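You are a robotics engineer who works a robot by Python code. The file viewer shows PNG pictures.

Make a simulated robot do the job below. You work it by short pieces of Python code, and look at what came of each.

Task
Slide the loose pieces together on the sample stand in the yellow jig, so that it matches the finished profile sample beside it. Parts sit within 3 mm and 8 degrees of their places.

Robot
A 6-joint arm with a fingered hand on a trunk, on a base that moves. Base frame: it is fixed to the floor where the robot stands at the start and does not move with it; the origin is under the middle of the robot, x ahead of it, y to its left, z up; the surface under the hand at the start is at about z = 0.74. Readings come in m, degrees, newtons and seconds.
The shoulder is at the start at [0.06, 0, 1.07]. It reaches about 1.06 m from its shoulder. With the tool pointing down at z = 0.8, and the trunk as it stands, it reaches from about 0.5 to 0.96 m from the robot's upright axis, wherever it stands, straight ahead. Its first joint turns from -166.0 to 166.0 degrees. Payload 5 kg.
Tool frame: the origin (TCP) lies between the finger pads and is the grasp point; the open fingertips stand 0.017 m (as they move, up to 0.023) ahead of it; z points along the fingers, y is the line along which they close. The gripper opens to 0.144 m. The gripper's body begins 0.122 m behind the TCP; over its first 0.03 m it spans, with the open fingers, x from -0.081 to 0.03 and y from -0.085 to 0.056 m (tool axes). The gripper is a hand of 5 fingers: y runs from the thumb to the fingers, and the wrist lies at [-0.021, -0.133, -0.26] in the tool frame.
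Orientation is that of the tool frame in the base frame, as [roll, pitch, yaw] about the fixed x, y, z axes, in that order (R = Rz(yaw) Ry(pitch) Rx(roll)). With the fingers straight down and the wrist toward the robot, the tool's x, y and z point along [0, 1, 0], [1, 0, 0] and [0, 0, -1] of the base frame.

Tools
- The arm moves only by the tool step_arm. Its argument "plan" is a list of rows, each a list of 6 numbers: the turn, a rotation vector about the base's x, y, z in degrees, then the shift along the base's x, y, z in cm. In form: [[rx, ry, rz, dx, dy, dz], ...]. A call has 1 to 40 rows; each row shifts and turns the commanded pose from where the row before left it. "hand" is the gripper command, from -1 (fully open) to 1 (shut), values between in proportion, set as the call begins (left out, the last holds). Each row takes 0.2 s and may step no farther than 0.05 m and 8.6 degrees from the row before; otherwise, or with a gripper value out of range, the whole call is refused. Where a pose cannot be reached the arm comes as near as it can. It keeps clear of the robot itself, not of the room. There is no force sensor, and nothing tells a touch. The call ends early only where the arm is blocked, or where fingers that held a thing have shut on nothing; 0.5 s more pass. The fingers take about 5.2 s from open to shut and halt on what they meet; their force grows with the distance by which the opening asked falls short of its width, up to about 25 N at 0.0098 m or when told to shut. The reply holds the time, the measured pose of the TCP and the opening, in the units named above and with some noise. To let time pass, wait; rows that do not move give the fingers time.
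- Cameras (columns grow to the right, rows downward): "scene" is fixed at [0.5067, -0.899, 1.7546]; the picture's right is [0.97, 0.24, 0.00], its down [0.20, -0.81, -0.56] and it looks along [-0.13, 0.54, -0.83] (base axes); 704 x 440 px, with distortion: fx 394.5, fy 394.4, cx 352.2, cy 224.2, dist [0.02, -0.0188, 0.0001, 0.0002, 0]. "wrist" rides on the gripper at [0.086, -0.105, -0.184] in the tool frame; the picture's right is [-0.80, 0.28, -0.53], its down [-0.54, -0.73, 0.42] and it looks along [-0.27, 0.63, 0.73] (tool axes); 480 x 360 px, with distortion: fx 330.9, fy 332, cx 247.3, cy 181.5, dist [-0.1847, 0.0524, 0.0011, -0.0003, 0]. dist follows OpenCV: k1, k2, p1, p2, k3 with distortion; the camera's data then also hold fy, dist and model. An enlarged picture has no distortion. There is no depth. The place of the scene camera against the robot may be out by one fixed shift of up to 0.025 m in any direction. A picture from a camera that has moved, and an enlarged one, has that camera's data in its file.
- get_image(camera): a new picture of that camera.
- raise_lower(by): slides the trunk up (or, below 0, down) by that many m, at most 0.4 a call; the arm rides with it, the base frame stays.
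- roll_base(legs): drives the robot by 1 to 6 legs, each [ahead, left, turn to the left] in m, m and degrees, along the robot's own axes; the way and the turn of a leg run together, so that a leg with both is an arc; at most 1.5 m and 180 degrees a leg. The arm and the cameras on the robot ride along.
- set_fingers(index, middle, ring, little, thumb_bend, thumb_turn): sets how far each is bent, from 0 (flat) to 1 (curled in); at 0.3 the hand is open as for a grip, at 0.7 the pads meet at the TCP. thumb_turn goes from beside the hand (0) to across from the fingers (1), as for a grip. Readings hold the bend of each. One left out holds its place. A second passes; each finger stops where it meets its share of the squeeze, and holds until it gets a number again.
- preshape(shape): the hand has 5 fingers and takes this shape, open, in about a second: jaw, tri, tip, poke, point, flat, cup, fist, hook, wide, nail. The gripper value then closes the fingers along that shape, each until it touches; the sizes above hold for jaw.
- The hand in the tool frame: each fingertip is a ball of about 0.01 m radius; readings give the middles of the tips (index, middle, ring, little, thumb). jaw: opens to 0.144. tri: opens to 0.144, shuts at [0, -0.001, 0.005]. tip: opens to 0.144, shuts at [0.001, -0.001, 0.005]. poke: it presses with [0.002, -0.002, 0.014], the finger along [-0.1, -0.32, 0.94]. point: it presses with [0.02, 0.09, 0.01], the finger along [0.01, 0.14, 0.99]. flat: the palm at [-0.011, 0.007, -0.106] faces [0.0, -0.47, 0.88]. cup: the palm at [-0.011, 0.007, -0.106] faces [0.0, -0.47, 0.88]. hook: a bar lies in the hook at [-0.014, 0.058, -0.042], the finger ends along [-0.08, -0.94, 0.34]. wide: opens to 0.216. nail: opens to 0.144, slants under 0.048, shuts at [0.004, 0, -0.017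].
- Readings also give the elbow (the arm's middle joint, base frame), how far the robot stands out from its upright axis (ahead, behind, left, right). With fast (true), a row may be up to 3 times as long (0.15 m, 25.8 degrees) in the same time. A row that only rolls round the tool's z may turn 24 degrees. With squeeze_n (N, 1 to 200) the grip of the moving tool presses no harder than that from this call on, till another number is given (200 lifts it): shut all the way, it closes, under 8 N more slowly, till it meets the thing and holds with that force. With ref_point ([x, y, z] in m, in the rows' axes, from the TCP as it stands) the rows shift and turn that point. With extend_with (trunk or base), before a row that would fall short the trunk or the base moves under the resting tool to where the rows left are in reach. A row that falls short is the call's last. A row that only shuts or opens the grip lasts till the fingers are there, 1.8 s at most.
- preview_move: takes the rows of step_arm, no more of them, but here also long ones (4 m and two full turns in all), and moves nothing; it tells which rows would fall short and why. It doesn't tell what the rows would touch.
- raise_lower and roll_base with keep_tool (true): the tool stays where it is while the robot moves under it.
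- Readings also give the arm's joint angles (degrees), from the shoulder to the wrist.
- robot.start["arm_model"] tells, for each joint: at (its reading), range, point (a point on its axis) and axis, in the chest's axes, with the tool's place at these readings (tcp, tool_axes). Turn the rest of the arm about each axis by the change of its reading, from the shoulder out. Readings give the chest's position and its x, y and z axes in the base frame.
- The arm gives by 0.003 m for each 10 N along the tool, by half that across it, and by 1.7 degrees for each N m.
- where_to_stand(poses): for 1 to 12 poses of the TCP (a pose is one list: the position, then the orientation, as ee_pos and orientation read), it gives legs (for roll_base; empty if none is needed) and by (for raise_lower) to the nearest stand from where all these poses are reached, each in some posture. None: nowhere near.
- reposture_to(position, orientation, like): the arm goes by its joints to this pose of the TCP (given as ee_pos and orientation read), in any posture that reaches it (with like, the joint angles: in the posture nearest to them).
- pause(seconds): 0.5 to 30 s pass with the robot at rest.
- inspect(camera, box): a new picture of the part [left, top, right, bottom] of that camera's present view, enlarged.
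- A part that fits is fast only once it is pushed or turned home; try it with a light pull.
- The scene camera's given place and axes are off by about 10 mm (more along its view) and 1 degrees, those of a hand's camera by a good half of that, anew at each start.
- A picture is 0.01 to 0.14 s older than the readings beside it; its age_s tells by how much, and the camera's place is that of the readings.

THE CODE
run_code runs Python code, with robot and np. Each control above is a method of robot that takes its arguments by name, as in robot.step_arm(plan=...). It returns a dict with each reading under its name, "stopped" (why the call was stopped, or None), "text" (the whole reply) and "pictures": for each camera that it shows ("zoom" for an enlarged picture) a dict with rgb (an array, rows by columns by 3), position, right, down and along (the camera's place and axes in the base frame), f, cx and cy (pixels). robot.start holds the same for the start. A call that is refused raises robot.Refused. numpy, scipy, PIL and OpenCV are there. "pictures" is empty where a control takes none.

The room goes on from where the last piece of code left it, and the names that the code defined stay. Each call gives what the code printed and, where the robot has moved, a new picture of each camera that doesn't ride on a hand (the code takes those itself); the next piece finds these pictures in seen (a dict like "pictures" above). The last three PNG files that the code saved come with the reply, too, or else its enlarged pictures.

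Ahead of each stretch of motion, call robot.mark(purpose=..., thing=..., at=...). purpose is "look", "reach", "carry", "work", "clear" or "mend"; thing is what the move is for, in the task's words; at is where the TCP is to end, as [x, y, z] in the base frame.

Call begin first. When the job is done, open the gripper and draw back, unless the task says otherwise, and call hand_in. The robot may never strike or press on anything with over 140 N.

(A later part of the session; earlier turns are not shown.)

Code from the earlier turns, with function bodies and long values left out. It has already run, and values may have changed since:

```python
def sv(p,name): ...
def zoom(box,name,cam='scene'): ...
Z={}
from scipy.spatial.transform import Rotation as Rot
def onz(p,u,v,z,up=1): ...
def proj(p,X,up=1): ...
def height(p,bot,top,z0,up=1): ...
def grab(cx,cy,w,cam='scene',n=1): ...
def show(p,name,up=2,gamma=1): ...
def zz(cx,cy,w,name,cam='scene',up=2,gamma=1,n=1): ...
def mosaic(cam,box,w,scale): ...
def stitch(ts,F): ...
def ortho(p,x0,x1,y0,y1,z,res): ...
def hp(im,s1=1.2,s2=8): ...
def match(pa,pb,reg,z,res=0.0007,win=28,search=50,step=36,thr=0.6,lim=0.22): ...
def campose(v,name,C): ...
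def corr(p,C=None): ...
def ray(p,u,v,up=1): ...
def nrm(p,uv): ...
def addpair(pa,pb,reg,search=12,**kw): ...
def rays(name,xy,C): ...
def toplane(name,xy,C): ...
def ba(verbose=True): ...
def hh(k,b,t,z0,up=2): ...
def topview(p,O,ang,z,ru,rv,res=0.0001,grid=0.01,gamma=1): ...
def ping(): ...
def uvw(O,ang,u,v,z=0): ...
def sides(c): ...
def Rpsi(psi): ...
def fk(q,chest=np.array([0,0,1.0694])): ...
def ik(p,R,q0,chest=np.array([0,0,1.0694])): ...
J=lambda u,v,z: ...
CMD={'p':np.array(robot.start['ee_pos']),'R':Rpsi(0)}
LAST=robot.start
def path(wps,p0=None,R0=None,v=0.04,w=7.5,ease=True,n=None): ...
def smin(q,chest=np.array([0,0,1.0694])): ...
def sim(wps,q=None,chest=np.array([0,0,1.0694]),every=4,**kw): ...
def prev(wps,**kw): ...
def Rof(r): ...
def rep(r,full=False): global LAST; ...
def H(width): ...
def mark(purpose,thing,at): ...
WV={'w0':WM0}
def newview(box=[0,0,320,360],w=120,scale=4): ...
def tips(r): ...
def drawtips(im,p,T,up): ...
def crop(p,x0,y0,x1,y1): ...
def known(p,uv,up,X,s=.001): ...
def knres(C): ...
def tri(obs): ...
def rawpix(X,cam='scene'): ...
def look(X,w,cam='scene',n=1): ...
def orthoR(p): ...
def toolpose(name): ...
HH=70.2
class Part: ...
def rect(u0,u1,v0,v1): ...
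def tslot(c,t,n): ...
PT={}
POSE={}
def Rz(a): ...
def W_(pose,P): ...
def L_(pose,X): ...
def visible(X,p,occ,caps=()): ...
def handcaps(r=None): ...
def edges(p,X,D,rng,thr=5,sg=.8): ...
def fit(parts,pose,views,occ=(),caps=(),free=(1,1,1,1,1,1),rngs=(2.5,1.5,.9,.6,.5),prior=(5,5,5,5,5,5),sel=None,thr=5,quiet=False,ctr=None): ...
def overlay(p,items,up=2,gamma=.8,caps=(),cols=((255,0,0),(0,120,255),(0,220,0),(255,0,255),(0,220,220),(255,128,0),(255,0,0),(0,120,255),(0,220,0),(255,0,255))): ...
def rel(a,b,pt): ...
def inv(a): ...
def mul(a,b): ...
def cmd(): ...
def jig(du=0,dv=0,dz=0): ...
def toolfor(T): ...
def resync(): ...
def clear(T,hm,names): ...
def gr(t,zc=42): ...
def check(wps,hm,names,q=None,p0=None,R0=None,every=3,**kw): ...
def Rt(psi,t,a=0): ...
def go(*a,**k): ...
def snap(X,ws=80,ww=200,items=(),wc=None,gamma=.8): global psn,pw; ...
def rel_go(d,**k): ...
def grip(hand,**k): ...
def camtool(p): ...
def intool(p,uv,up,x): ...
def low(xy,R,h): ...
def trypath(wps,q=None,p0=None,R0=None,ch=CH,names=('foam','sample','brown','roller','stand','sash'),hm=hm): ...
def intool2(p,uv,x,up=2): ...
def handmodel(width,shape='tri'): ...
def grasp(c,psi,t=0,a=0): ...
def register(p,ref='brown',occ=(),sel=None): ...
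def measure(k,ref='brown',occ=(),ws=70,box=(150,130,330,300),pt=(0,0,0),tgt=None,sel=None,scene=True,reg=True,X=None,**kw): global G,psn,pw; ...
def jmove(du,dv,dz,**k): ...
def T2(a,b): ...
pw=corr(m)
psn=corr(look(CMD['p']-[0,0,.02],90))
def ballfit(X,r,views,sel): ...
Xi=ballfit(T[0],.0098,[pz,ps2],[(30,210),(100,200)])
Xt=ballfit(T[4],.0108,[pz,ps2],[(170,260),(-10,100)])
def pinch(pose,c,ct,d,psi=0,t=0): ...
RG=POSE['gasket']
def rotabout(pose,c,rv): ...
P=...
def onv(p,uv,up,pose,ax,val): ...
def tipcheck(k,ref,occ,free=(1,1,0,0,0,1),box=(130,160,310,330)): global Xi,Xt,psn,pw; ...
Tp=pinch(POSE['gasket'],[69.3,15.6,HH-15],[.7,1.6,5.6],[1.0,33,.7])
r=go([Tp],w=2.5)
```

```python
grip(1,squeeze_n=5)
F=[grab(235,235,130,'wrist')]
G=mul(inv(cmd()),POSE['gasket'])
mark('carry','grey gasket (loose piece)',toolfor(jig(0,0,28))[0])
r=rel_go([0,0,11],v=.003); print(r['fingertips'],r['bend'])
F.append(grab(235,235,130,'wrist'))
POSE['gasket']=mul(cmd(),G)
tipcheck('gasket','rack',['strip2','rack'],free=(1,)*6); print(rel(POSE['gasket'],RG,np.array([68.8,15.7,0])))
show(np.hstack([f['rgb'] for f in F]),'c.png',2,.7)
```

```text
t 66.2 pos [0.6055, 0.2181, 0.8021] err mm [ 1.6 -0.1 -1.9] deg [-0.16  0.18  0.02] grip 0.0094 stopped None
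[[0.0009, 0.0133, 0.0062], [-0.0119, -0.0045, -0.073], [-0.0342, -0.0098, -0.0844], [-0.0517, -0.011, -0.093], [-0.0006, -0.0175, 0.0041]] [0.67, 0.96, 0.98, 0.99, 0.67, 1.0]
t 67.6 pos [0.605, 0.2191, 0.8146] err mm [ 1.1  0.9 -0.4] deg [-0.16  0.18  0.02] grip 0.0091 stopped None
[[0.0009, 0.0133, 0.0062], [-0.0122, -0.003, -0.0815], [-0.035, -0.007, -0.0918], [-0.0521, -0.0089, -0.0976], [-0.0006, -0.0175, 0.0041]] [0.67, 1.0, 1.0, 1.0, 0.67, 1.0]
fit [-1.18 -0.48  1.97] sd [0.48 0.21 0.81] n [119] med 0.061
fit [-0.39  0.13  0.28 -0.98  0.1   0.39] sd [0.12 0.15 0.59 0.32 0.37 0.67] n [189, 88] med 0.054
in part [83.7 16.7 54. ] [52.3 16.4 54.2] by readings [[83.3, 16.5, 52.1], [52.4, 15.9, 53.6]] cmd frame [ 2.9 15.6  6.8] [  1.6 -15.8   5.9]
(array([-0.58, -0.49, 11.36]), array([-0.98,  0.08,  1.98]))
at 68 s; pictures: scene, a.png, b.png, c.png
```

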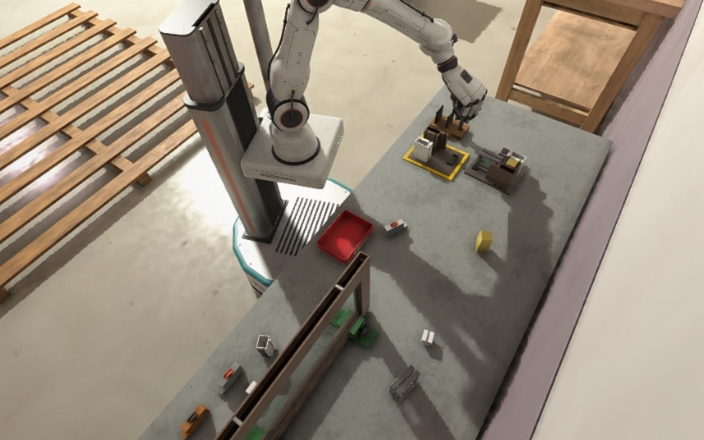

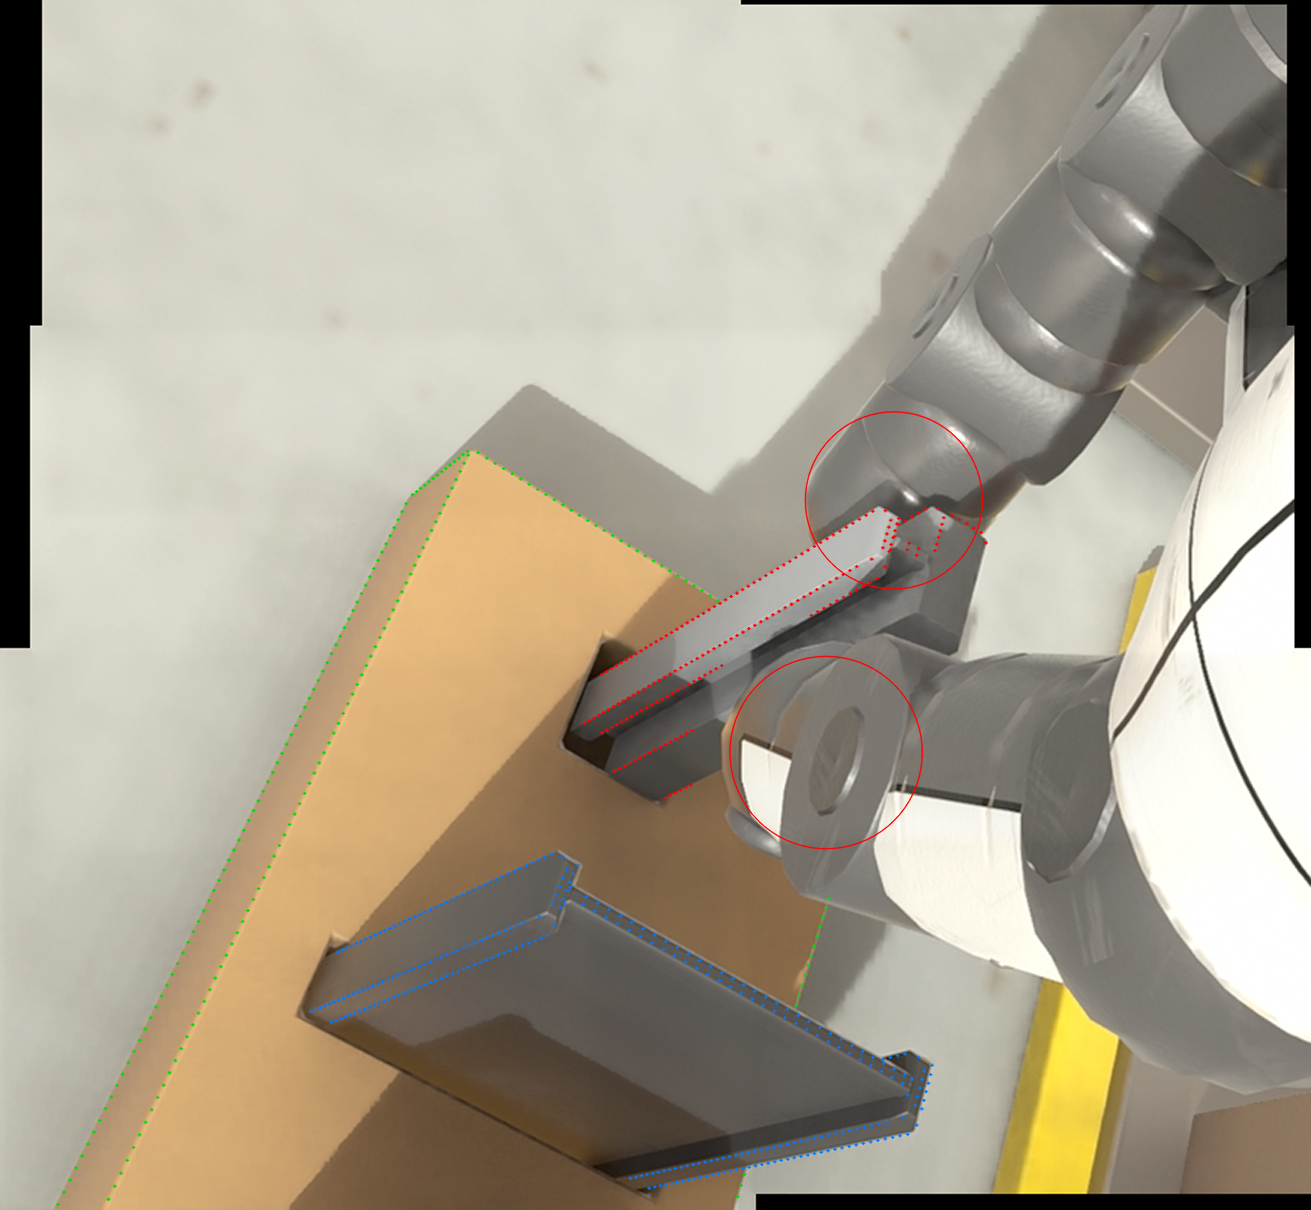

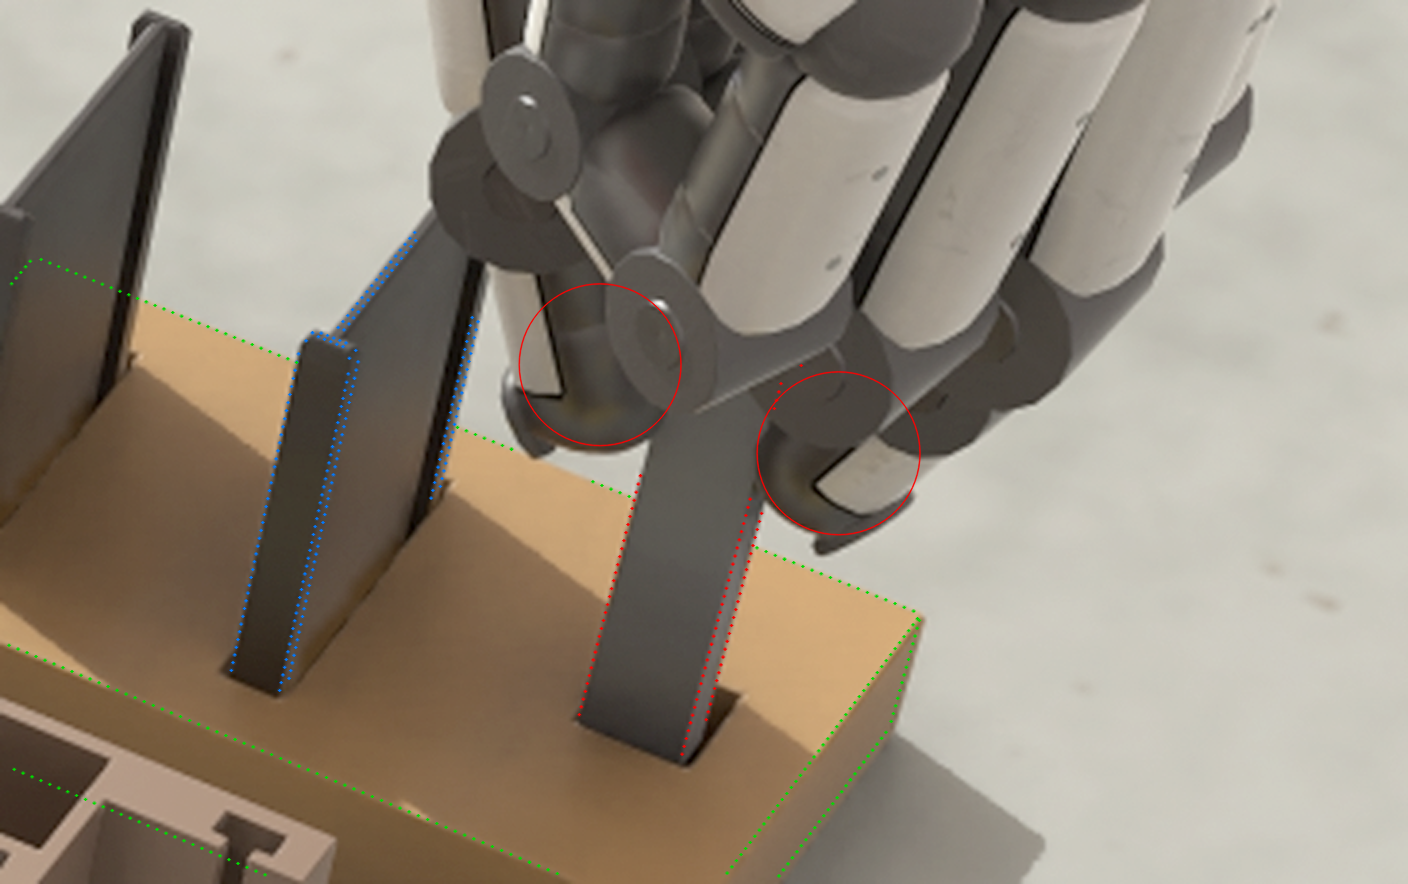

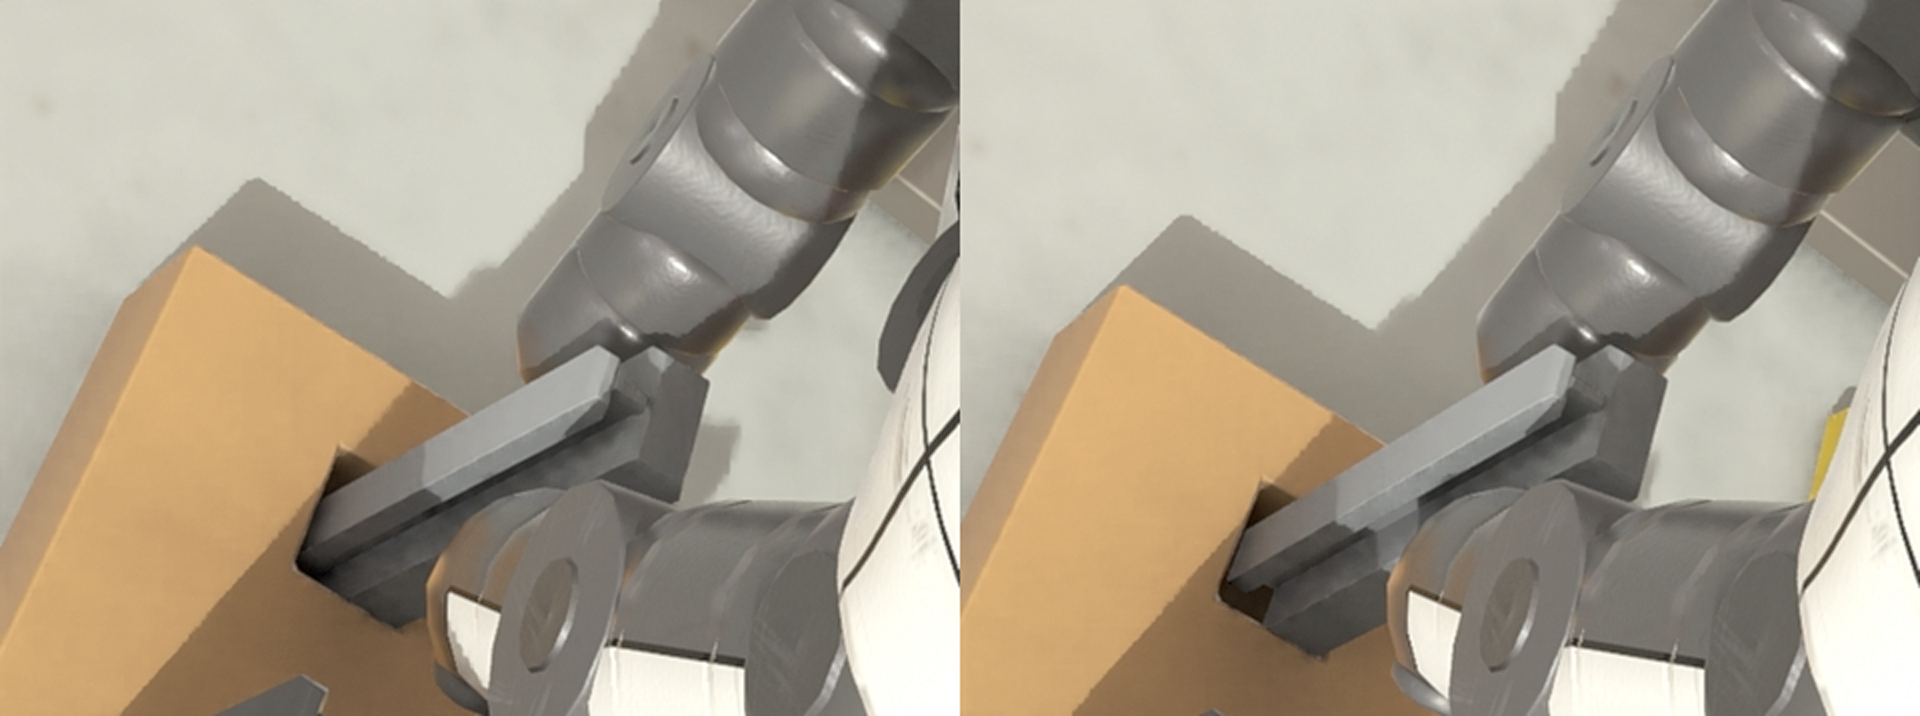

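```python
G=mul(inv(cmd()),POSE['gasket'])
wps=[(CMD['p']+[0,0,.02],None),toolfor(jig(8,70,HH-4)),toolfor(jig(1,12,HH+14)),toolfor(jig(0,0,HH+11)),toolfor(jig(0,0,HH+4))]
print(trypath(wps,names=('brown','white','strip2'),hm=handmodel(.012,'tip')))
go(wps,v=.014,hold=1)
def handcaps(r=None):
    r=r or LAST; F=np.array(r['fingertips']); w=F[0,1]-F[4,1]-.021; hm=handmodel(w,r['shape']); C=hm[:,:3]+[0,(F[0,1]+F[4,1])/2+.0008,0]
    return [(Rof(r)@c+r['ee_pos'],rad+.0015) for c,rad in zip(C,hm[:,3]) if c[0]<.09]
measure('gasket',occ=['brown','white'],ws=55,box=(140,170,320,330),pt=(68.8,23.95,0),X=W_(jig(),[60,15,HH+15]),rngs=(2,1.2,.7,.4,.3))
```

```text
(array([-22.,  -5.,   0., 125., -54.,  45.,  62.]), np.float64(0.28), 5, {})
t 71.4 pos [0.5528, 0.1163, 0.8832] err mm [0.6 1.  0.3] deg [-0.02  0.21  0.4 ] grip 0.0091 stopped None
fit [ 0.33 -0.76  1.84] sd [0.17 0.14 0.4 ] n [369] med 0.035
fit [ -0.24  -1.73   0.45   0.48   0.55 -20.26] sd [0.12 0.12 0.29 0.2  0.32 0.73] n [125, 83] med 0.072
gasket vs place (array([ 0.97, -1.68, 74.68]), array([  0.48,   0.55, -20.26]))
at 71 s; pictures: scene, a.png, b.png
```

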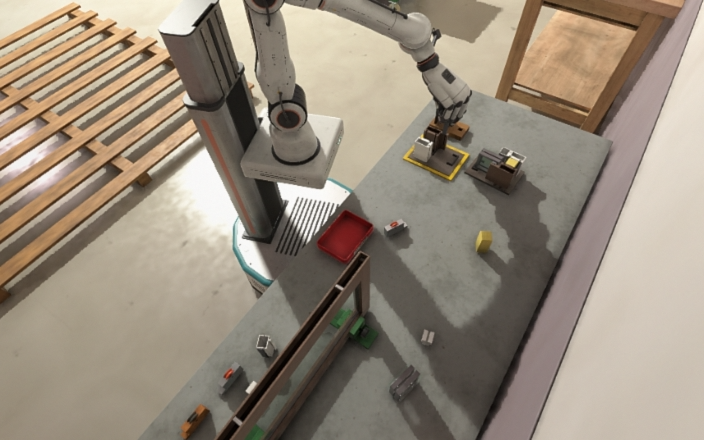

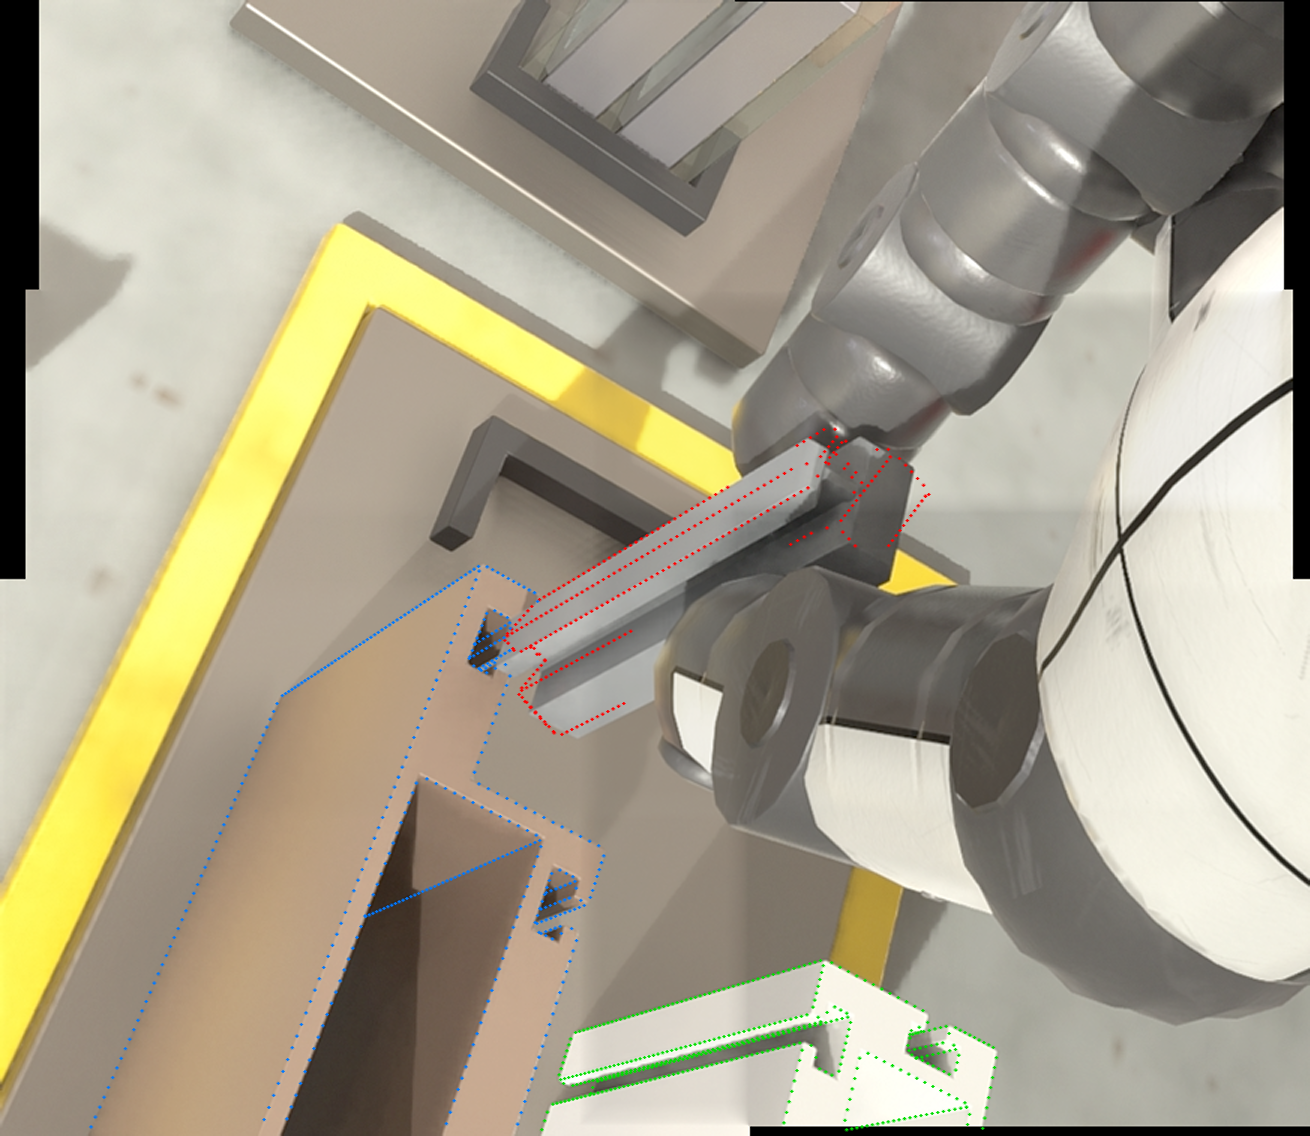

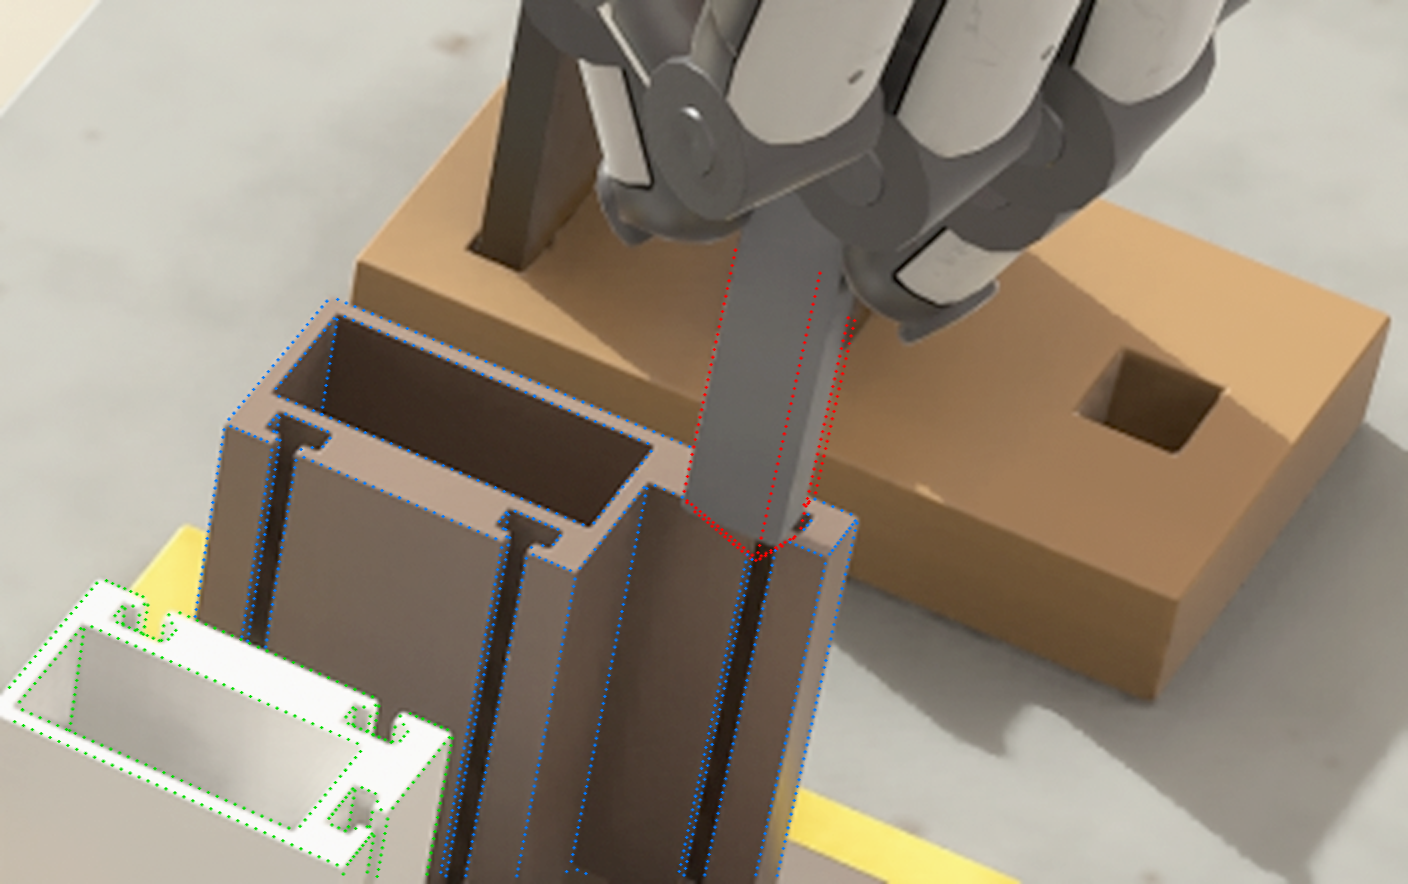

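```python
def camT(p): return (p['position'],np.c_[p['right'],p['down'],p['along']])
GC=None
def measure(k,ref='brown',occ=(),ws=50,box=(140,170,320,330),pt=(0,0,0),tgt=None,sel=None,X=None,r1=(2.5,1.5,.8),r2=(.7,.5,.35,.3),prior=(2,2,2,1,1,1),refsel=None,zoom=None):
    global pw,psn,G,GC
    m=mosaic('wrist',box,80,6); kk=k.rstrip('12'); POSE[k]=mul(cmd(),G)
    psn=corr(look(W_(POSE[k],PT[kk].samples()[0].mean(0)) if X is None else X,ws,n=3)); pw=register(corr(m),ref,[k]+[o for o in occ if o not in ref],sel=refsel)
    if GC is not None: POSE[k]=mul(camT(pw),GC)
    caps=[(c+pw['shift'],r) for c,r in handcaps()]
    POSE[k]=fit(kk,POSE[k],[pw,psn],occ,caps,sel=sel,free=(1,1,1,0,0,0),rngs=r1)
    POSE[k]=fit(kk,POSE[k],[pw,psn],occ,caps,sel=sel,rngs=r2,prior=prior,thr=3); G=mul(inv(cmd()),POSE[k]); GC=mul(inv(camT(pw)),POSE[k])
    for q in np.atleast_2d(pt): print(k,q,'vs place',rel(POSE[k],tgt or jig(),np.array(q,float)))
    uv=proj(pw,W_(POSE[k],np.array(PT[kk].E).reshape(-1,3))); c=crop(pw,*(uv.min(0)-90),*(uv.max(0)+60)); up=1400/max(c['rgb'].shape[:2])
    show(overlay(c,[k,*occ],up,caps=caps,gamma=.7),'a.png',1); show(overlay(psn,[k,*occ],caps=caps,gamma=.7),'b.png',1)
G=mul(inv(cmd()),jig(0,-1,HH+4))
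measure('gasket',occ=['brown','white'],ws=45,pt=(68.8,23.95,0),X=W_(jig(),[60,15,HH+15]))
```

```text
fit [ 0.3  -0.8   1.79] sd [0.16 0.13 0.38] n [386] med 0.021
fit [-1.63 -0.25  1.17] sd [0.06 0.05 0.09] n [237, 125] med 0.122
fit [-0.05  0.13 -0.48  0.66  0.76  1.64] sd [0.06 0.06 0.12 0.13 0.16 0.39] n [236, 115] med 0.046
gasket [68.8  23.95  0.  ] vs place (array([-2.23, -0.76, 74.95]), array([0.66, 0.76, 1.64]))
at 71 s; pictures: a.png, b.png
```

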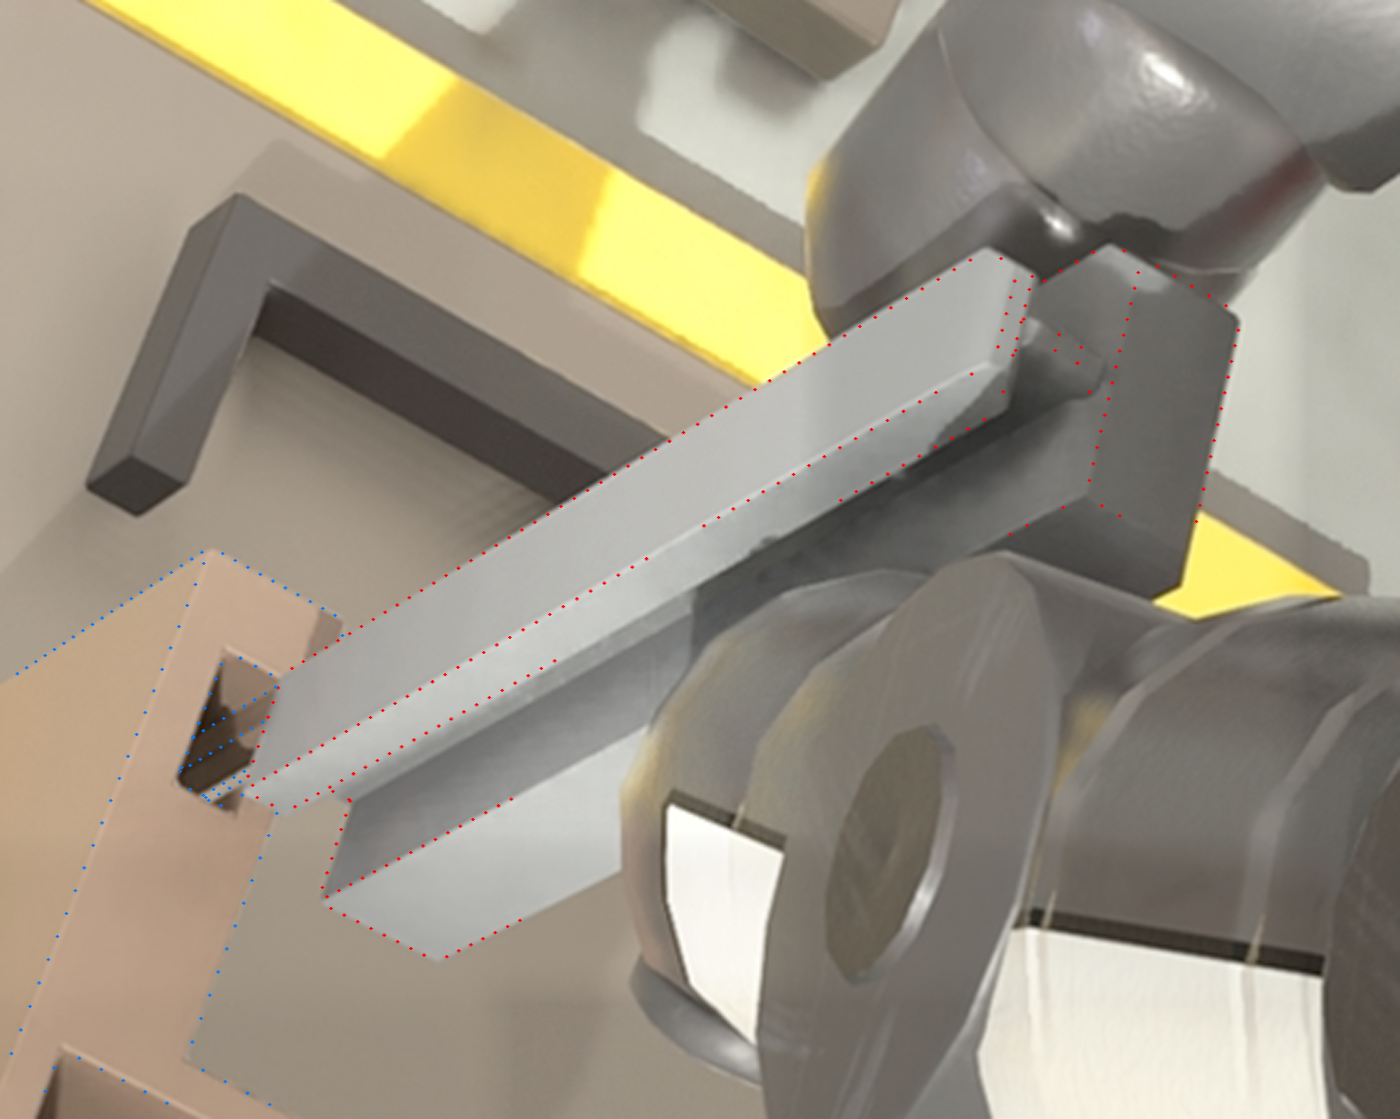

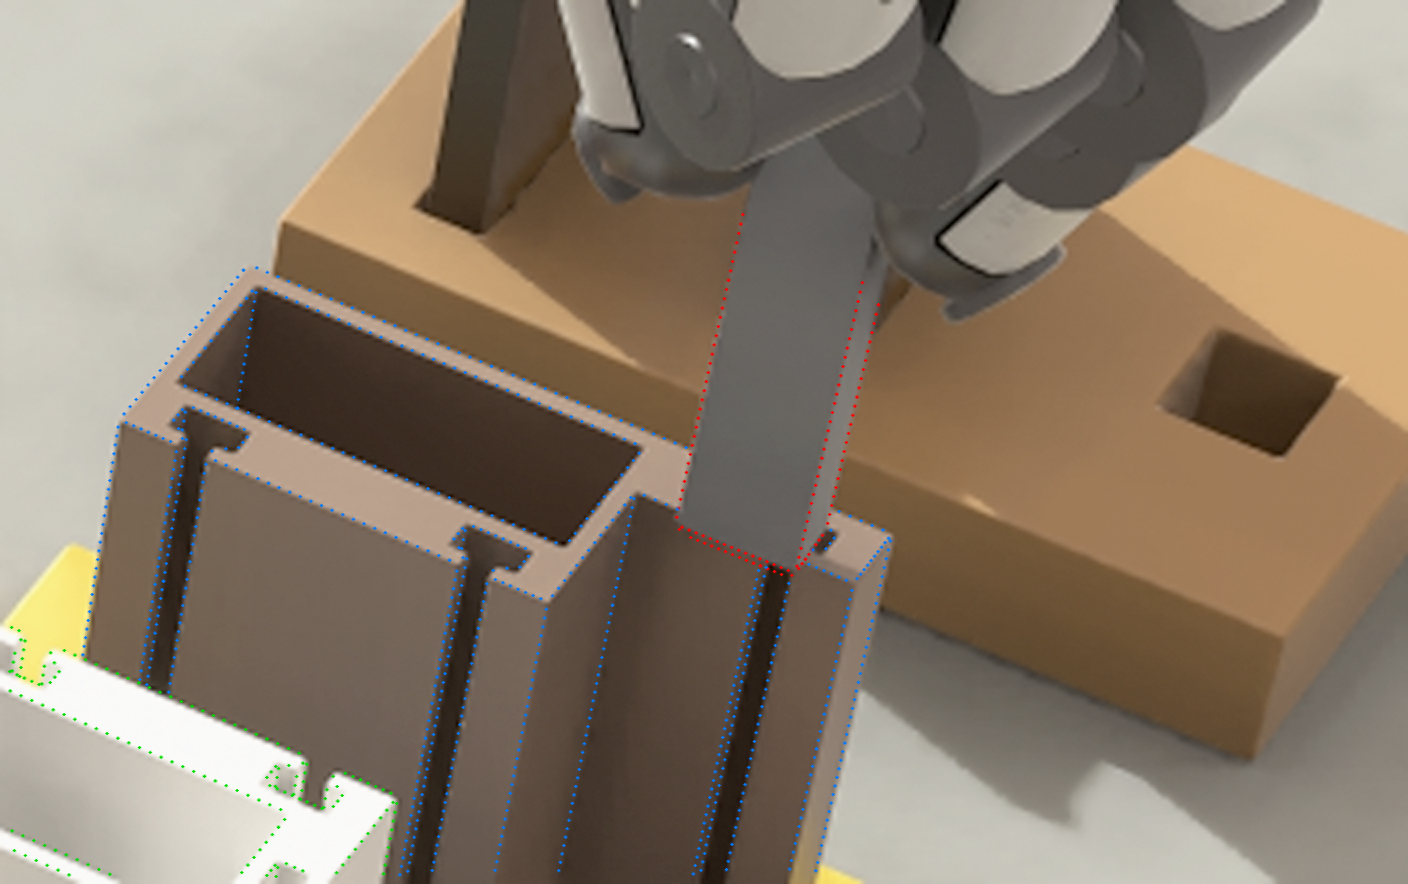

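```python
go([toolfor(jig(.2,0,HH+2))],v=.0015,hold=1)
measure('gasket',occ=['brown','white'],ws=45,pt=(68.8,23.95,0),X=W_(jig(),[60,15,HH+15]),r1=(1.2,.7))
```

```text
t 72.7 pos [0.5552, 0.1153, 0.8797] err mm [ 1.2 -0.8 -0.5] deg [ 0.02 -0.04 -0.07] grip 0.0091 stopped None
fit [-0.31 -0.23  0.75] sd [0.17 0.15 0.4 ] n [373] med 0.043
fit [-0.02 -0.01 -0.02] sd [0.05 0.06 0.12] n [247, 126] med 0.058
fit [ 0.06 -0.07 -0.21  0.07  0.09 -0.3 ] sd [0.07 0.07 0.17 0.17 0.2  0.39] n [252, 115] med 0.059
gasket [68.8  23.95  0.  ] vs place (array([ 0.78, -0.19, 71.76]), array([ 0.08, -0.12, -0.8 ]))
at 73 s; pictures: scene, a.png, b.png
```

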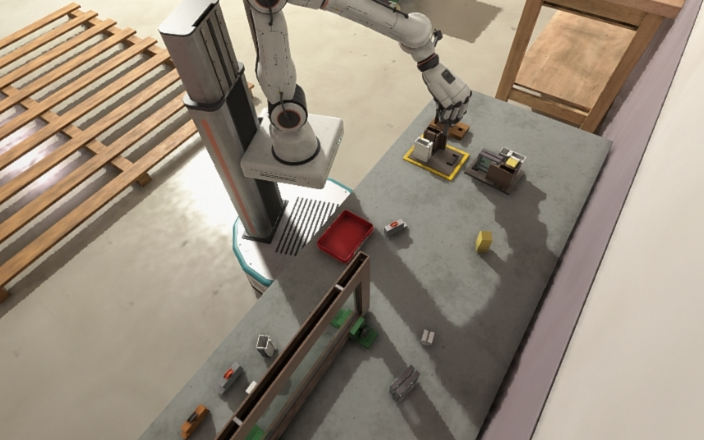

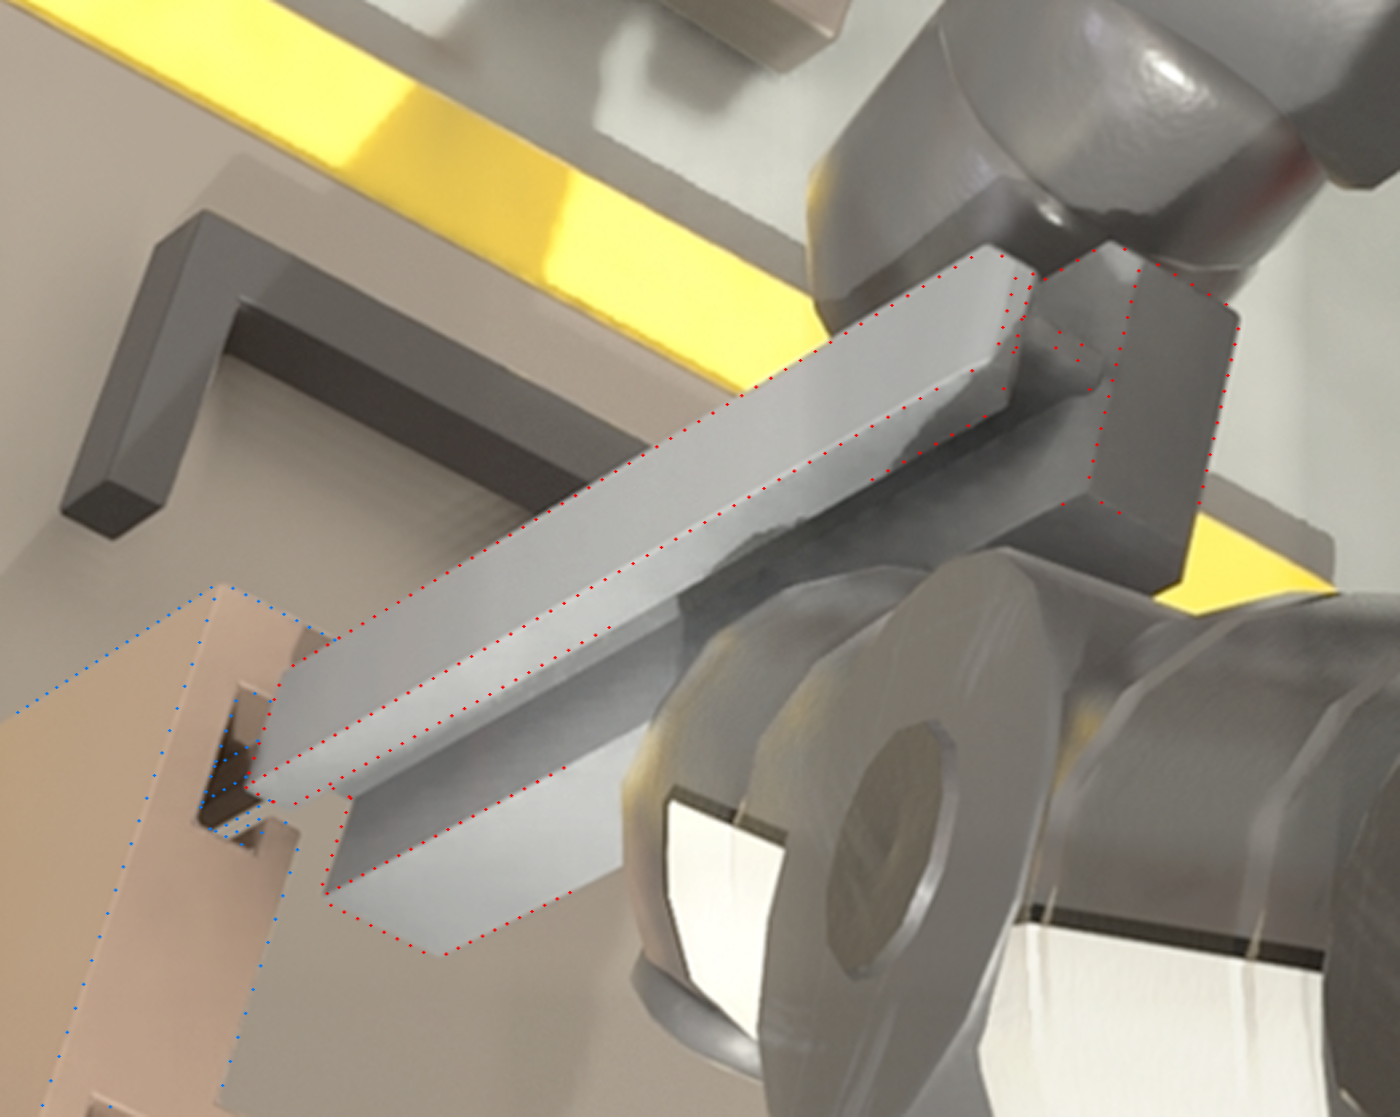

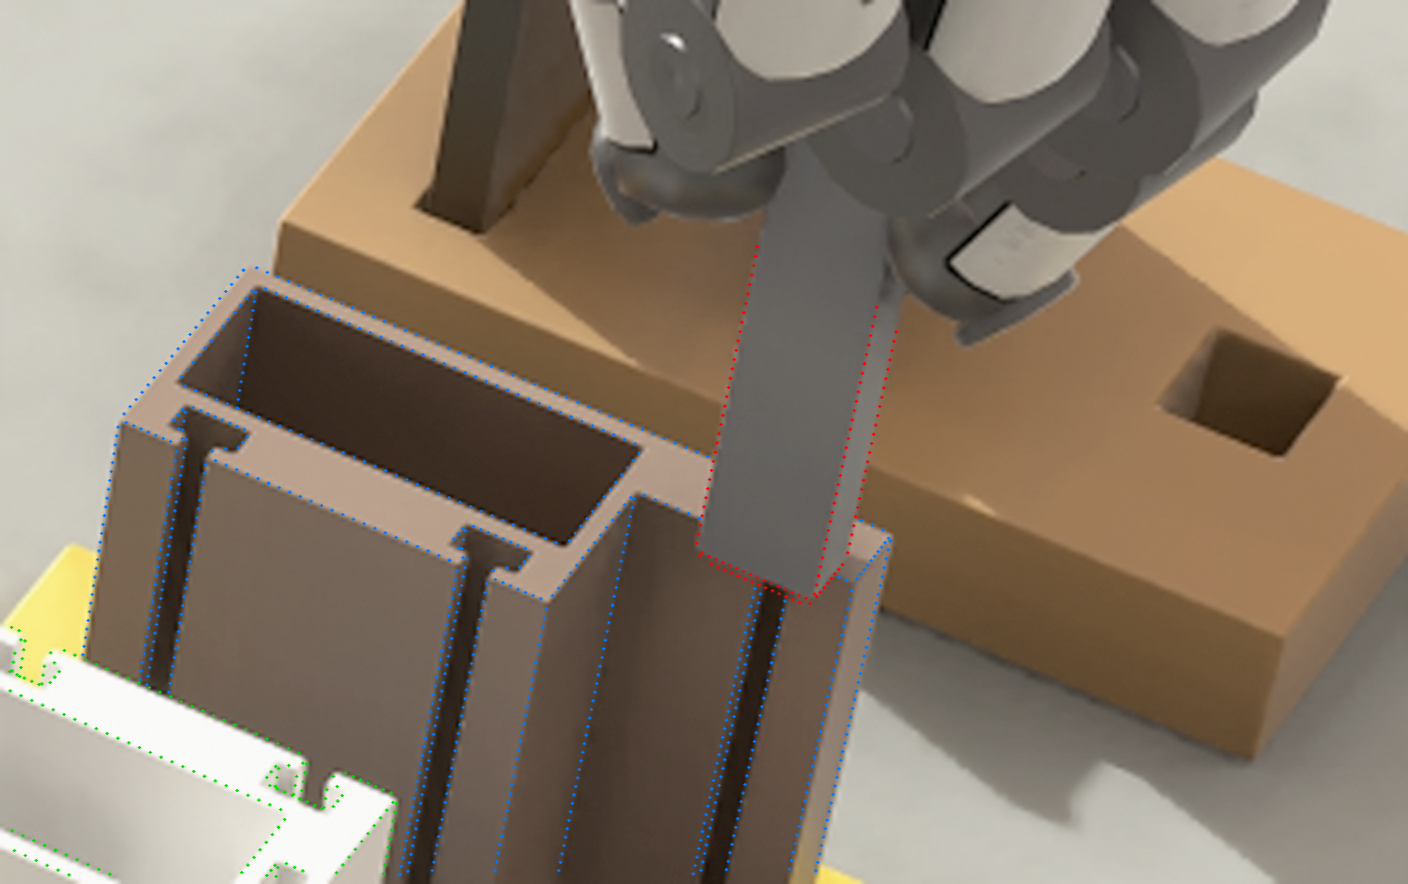

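```python
mark('work','grey gasket (slide into the brown shell)',toolfor(jig(0,0,28))[0])
def jpath(L,**k): return go([(CMD['p']+POSE['brown'][1]@np.array(d)*1e-3,None) for d in L],**k)
jpath([(-.3,.1,-1.5),(-.3,.1,-6)],v=.0015,ease=False)
measure('gasket',occ=['brown','white'],ws=45,pt=(68.8,23.95,0),X=W_(jig(),[60,15,HH+15]),r1=(1.2,.7))
```

```text
t 73.9 pos [0.5545, 0.117, 0.8744] err mm [0.7 0.7 0.2] deg [ 0.06  0.05 -0.07] grip 0.009 stopped None
fit [-0.2  -1.07  0.23] sd [0.16 0.14 0.37] n [345] med 0.035
fit [-0.29  0.03 -0.02] sd [0.06 0.07 0.15] n [216, 128] med 0.135
fit [ 0.14 -0.2  -0.02 -0.39  0.25  0.07] sd [0.07 0.08 0.22 0.25 0.27 0.4 ] n [220, 119] med 0.047
gasket [68.8  23.95  0.  ] vs place (array([ 0.51,  0.54, 65.63]), array([-0.23,  0.38, -0.63]))
at 74 s; pictures: scene, a.png, b.png
```

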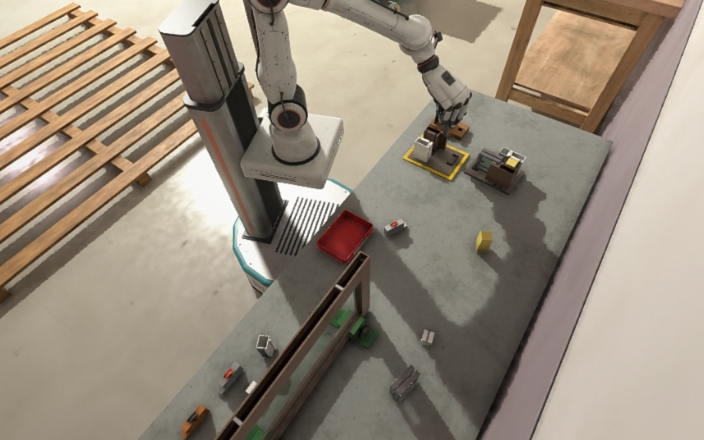

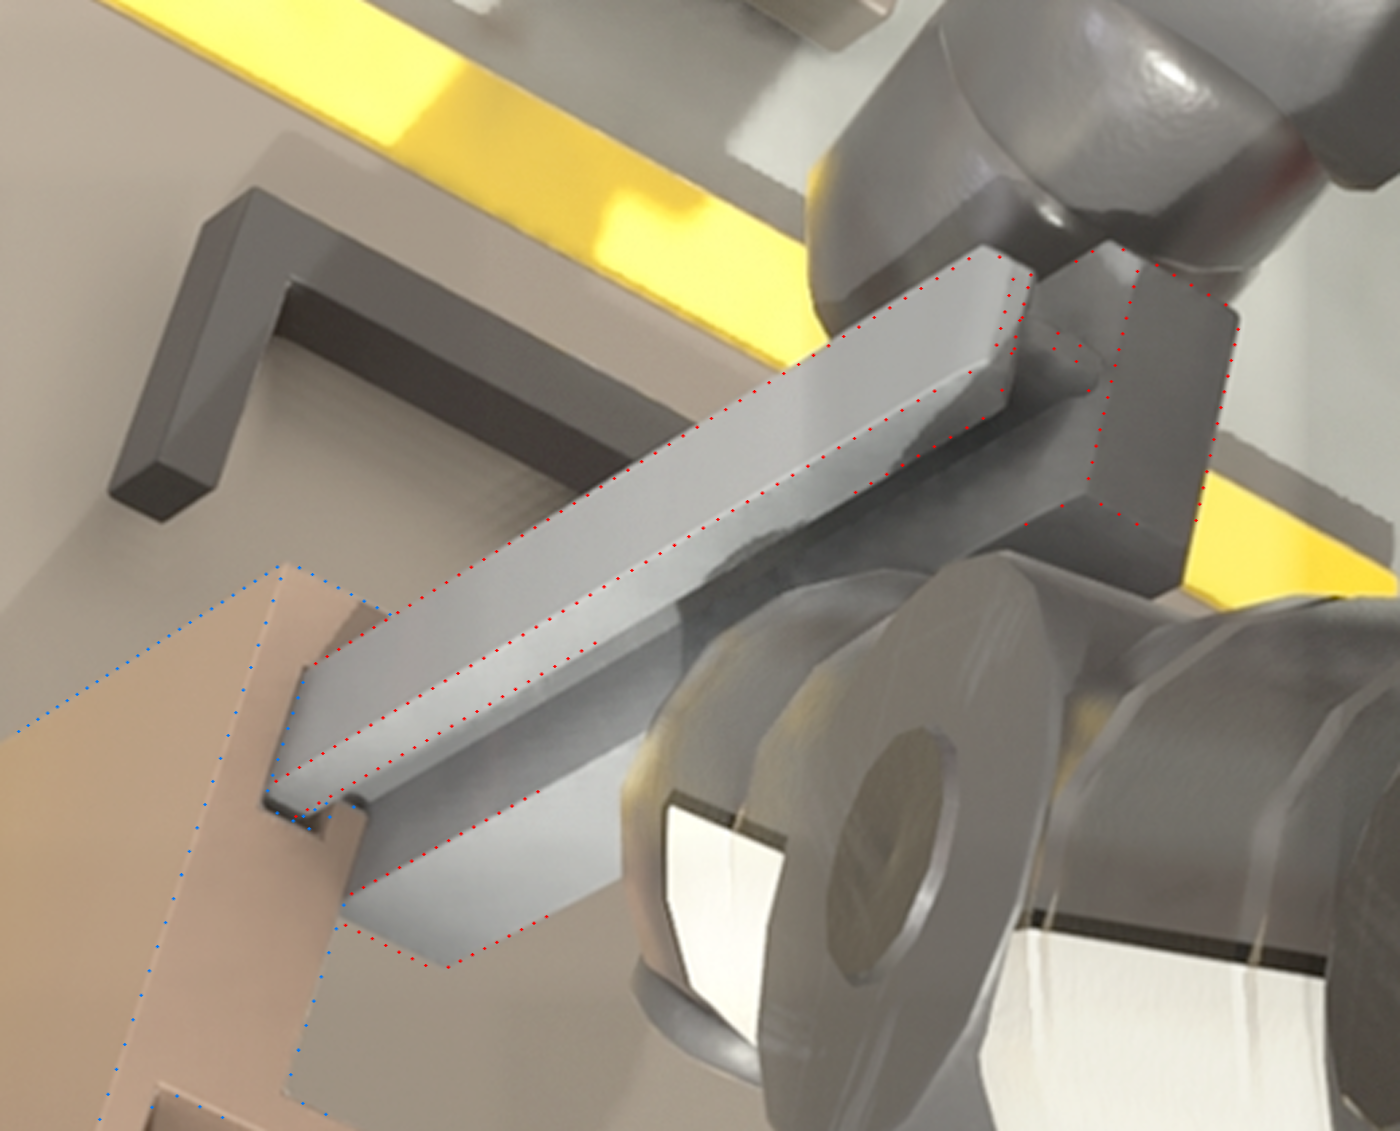

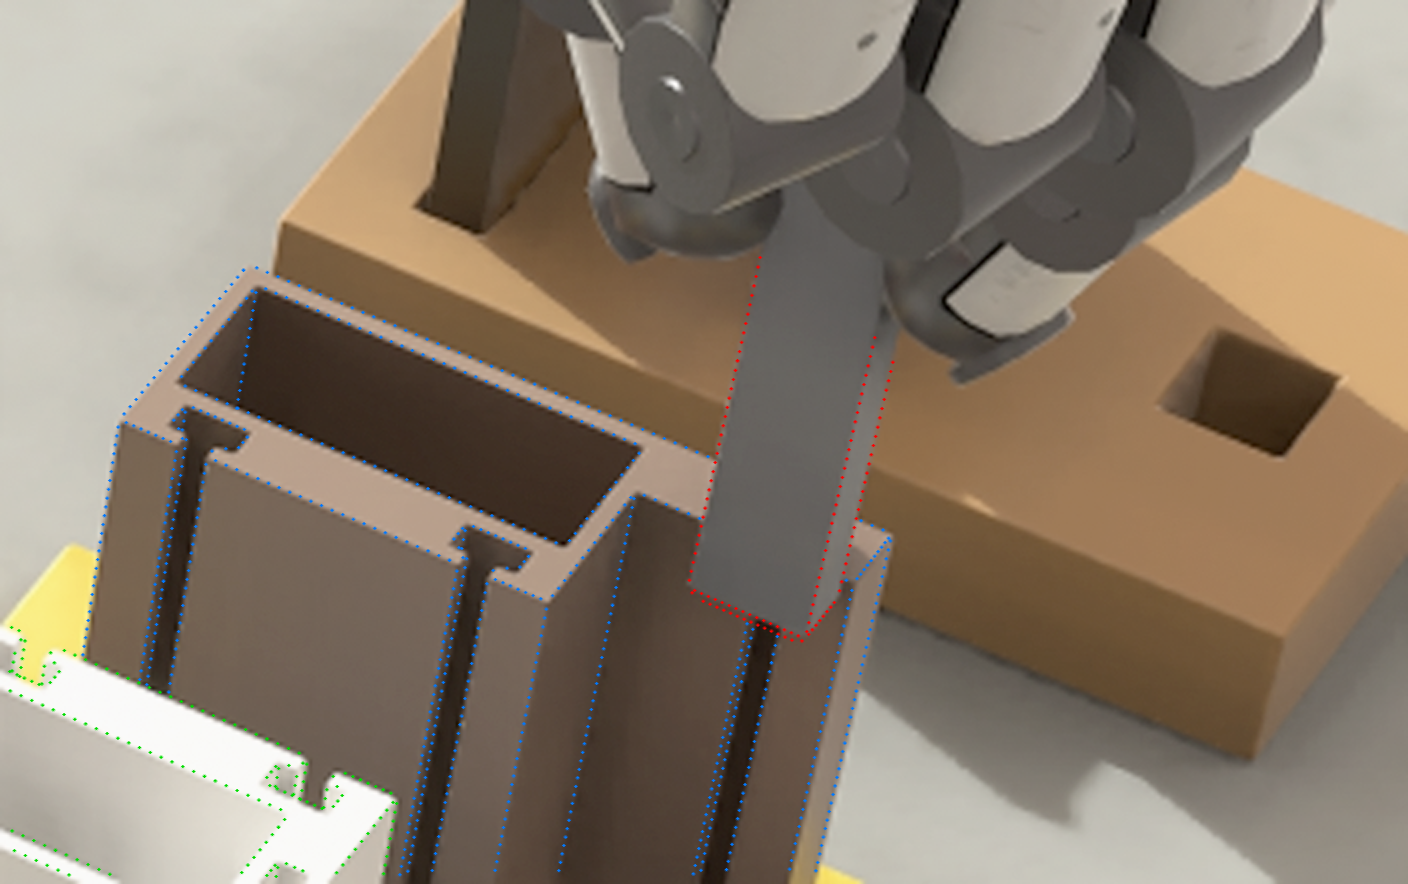

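```python
jpath([(-.5,-.5,-8),(-.5,-.5,-36.5)],v=.004)
F=[grab(235,235,130,'wrist')]
r=grip(H(.022))
F.append(grab(235,235,130,'wrist'))
show(np.hstack([f['rgb'] for f in F]),'c.png',2,.7)
GC=None; G=mul(inv(cmd()),jig())
measure('gasket',occ=['brown','white'],ws=55,pt=(68.8,23.95,HH),X=W_(jig(),[60,15,HH-10]),r1=(1.2,.7))
```

```text
t 76.2 pos [0.5539, 0.115, 0.8386] err mm [ 0.7 -1.   0.9] deg [-0.07  0.   -0.07] grip 0.009 stopped None
t 77.7 pos [0.5539, 0.115, 0.8387] err mm [ 0.7 -1.   1. ] deg [-0.07  0.    0.03] grip 0.0202 stopped None
[[0.0006, 0.0206, 0.0055], [-0.0122, -0.006, -0.0706], [-0.035, -0.0099, -0.0796], [-0.0525, -0.01, -0.0893], [0.0004, -0.0218, 0.0048]] [0.63, 0.95, 0.95, 0.97, 0.64, 1.0]
fit [-0.56 -0.38  0.52] sd [0.25 0.19 0.43] n [284] med 0.047
fit [0.21 0.27 0.05] sd [0.04 0.08 0.09] n [42, 213] med 0.044
fit [-0.04  0.16  0.04  0.28  0.07 -0.16] sd [0.08 0.14 0.12 0.19 0.13 0.63] n [36, 211] med 0.053
gasket [68.8  23.95 70.2 ] vs place (array([0.23, 0.24, 0.11]), array([ 0.28,  0.07, -0.16]))
at 78 s; pictures: scene, c.png, a.png, b.png
```

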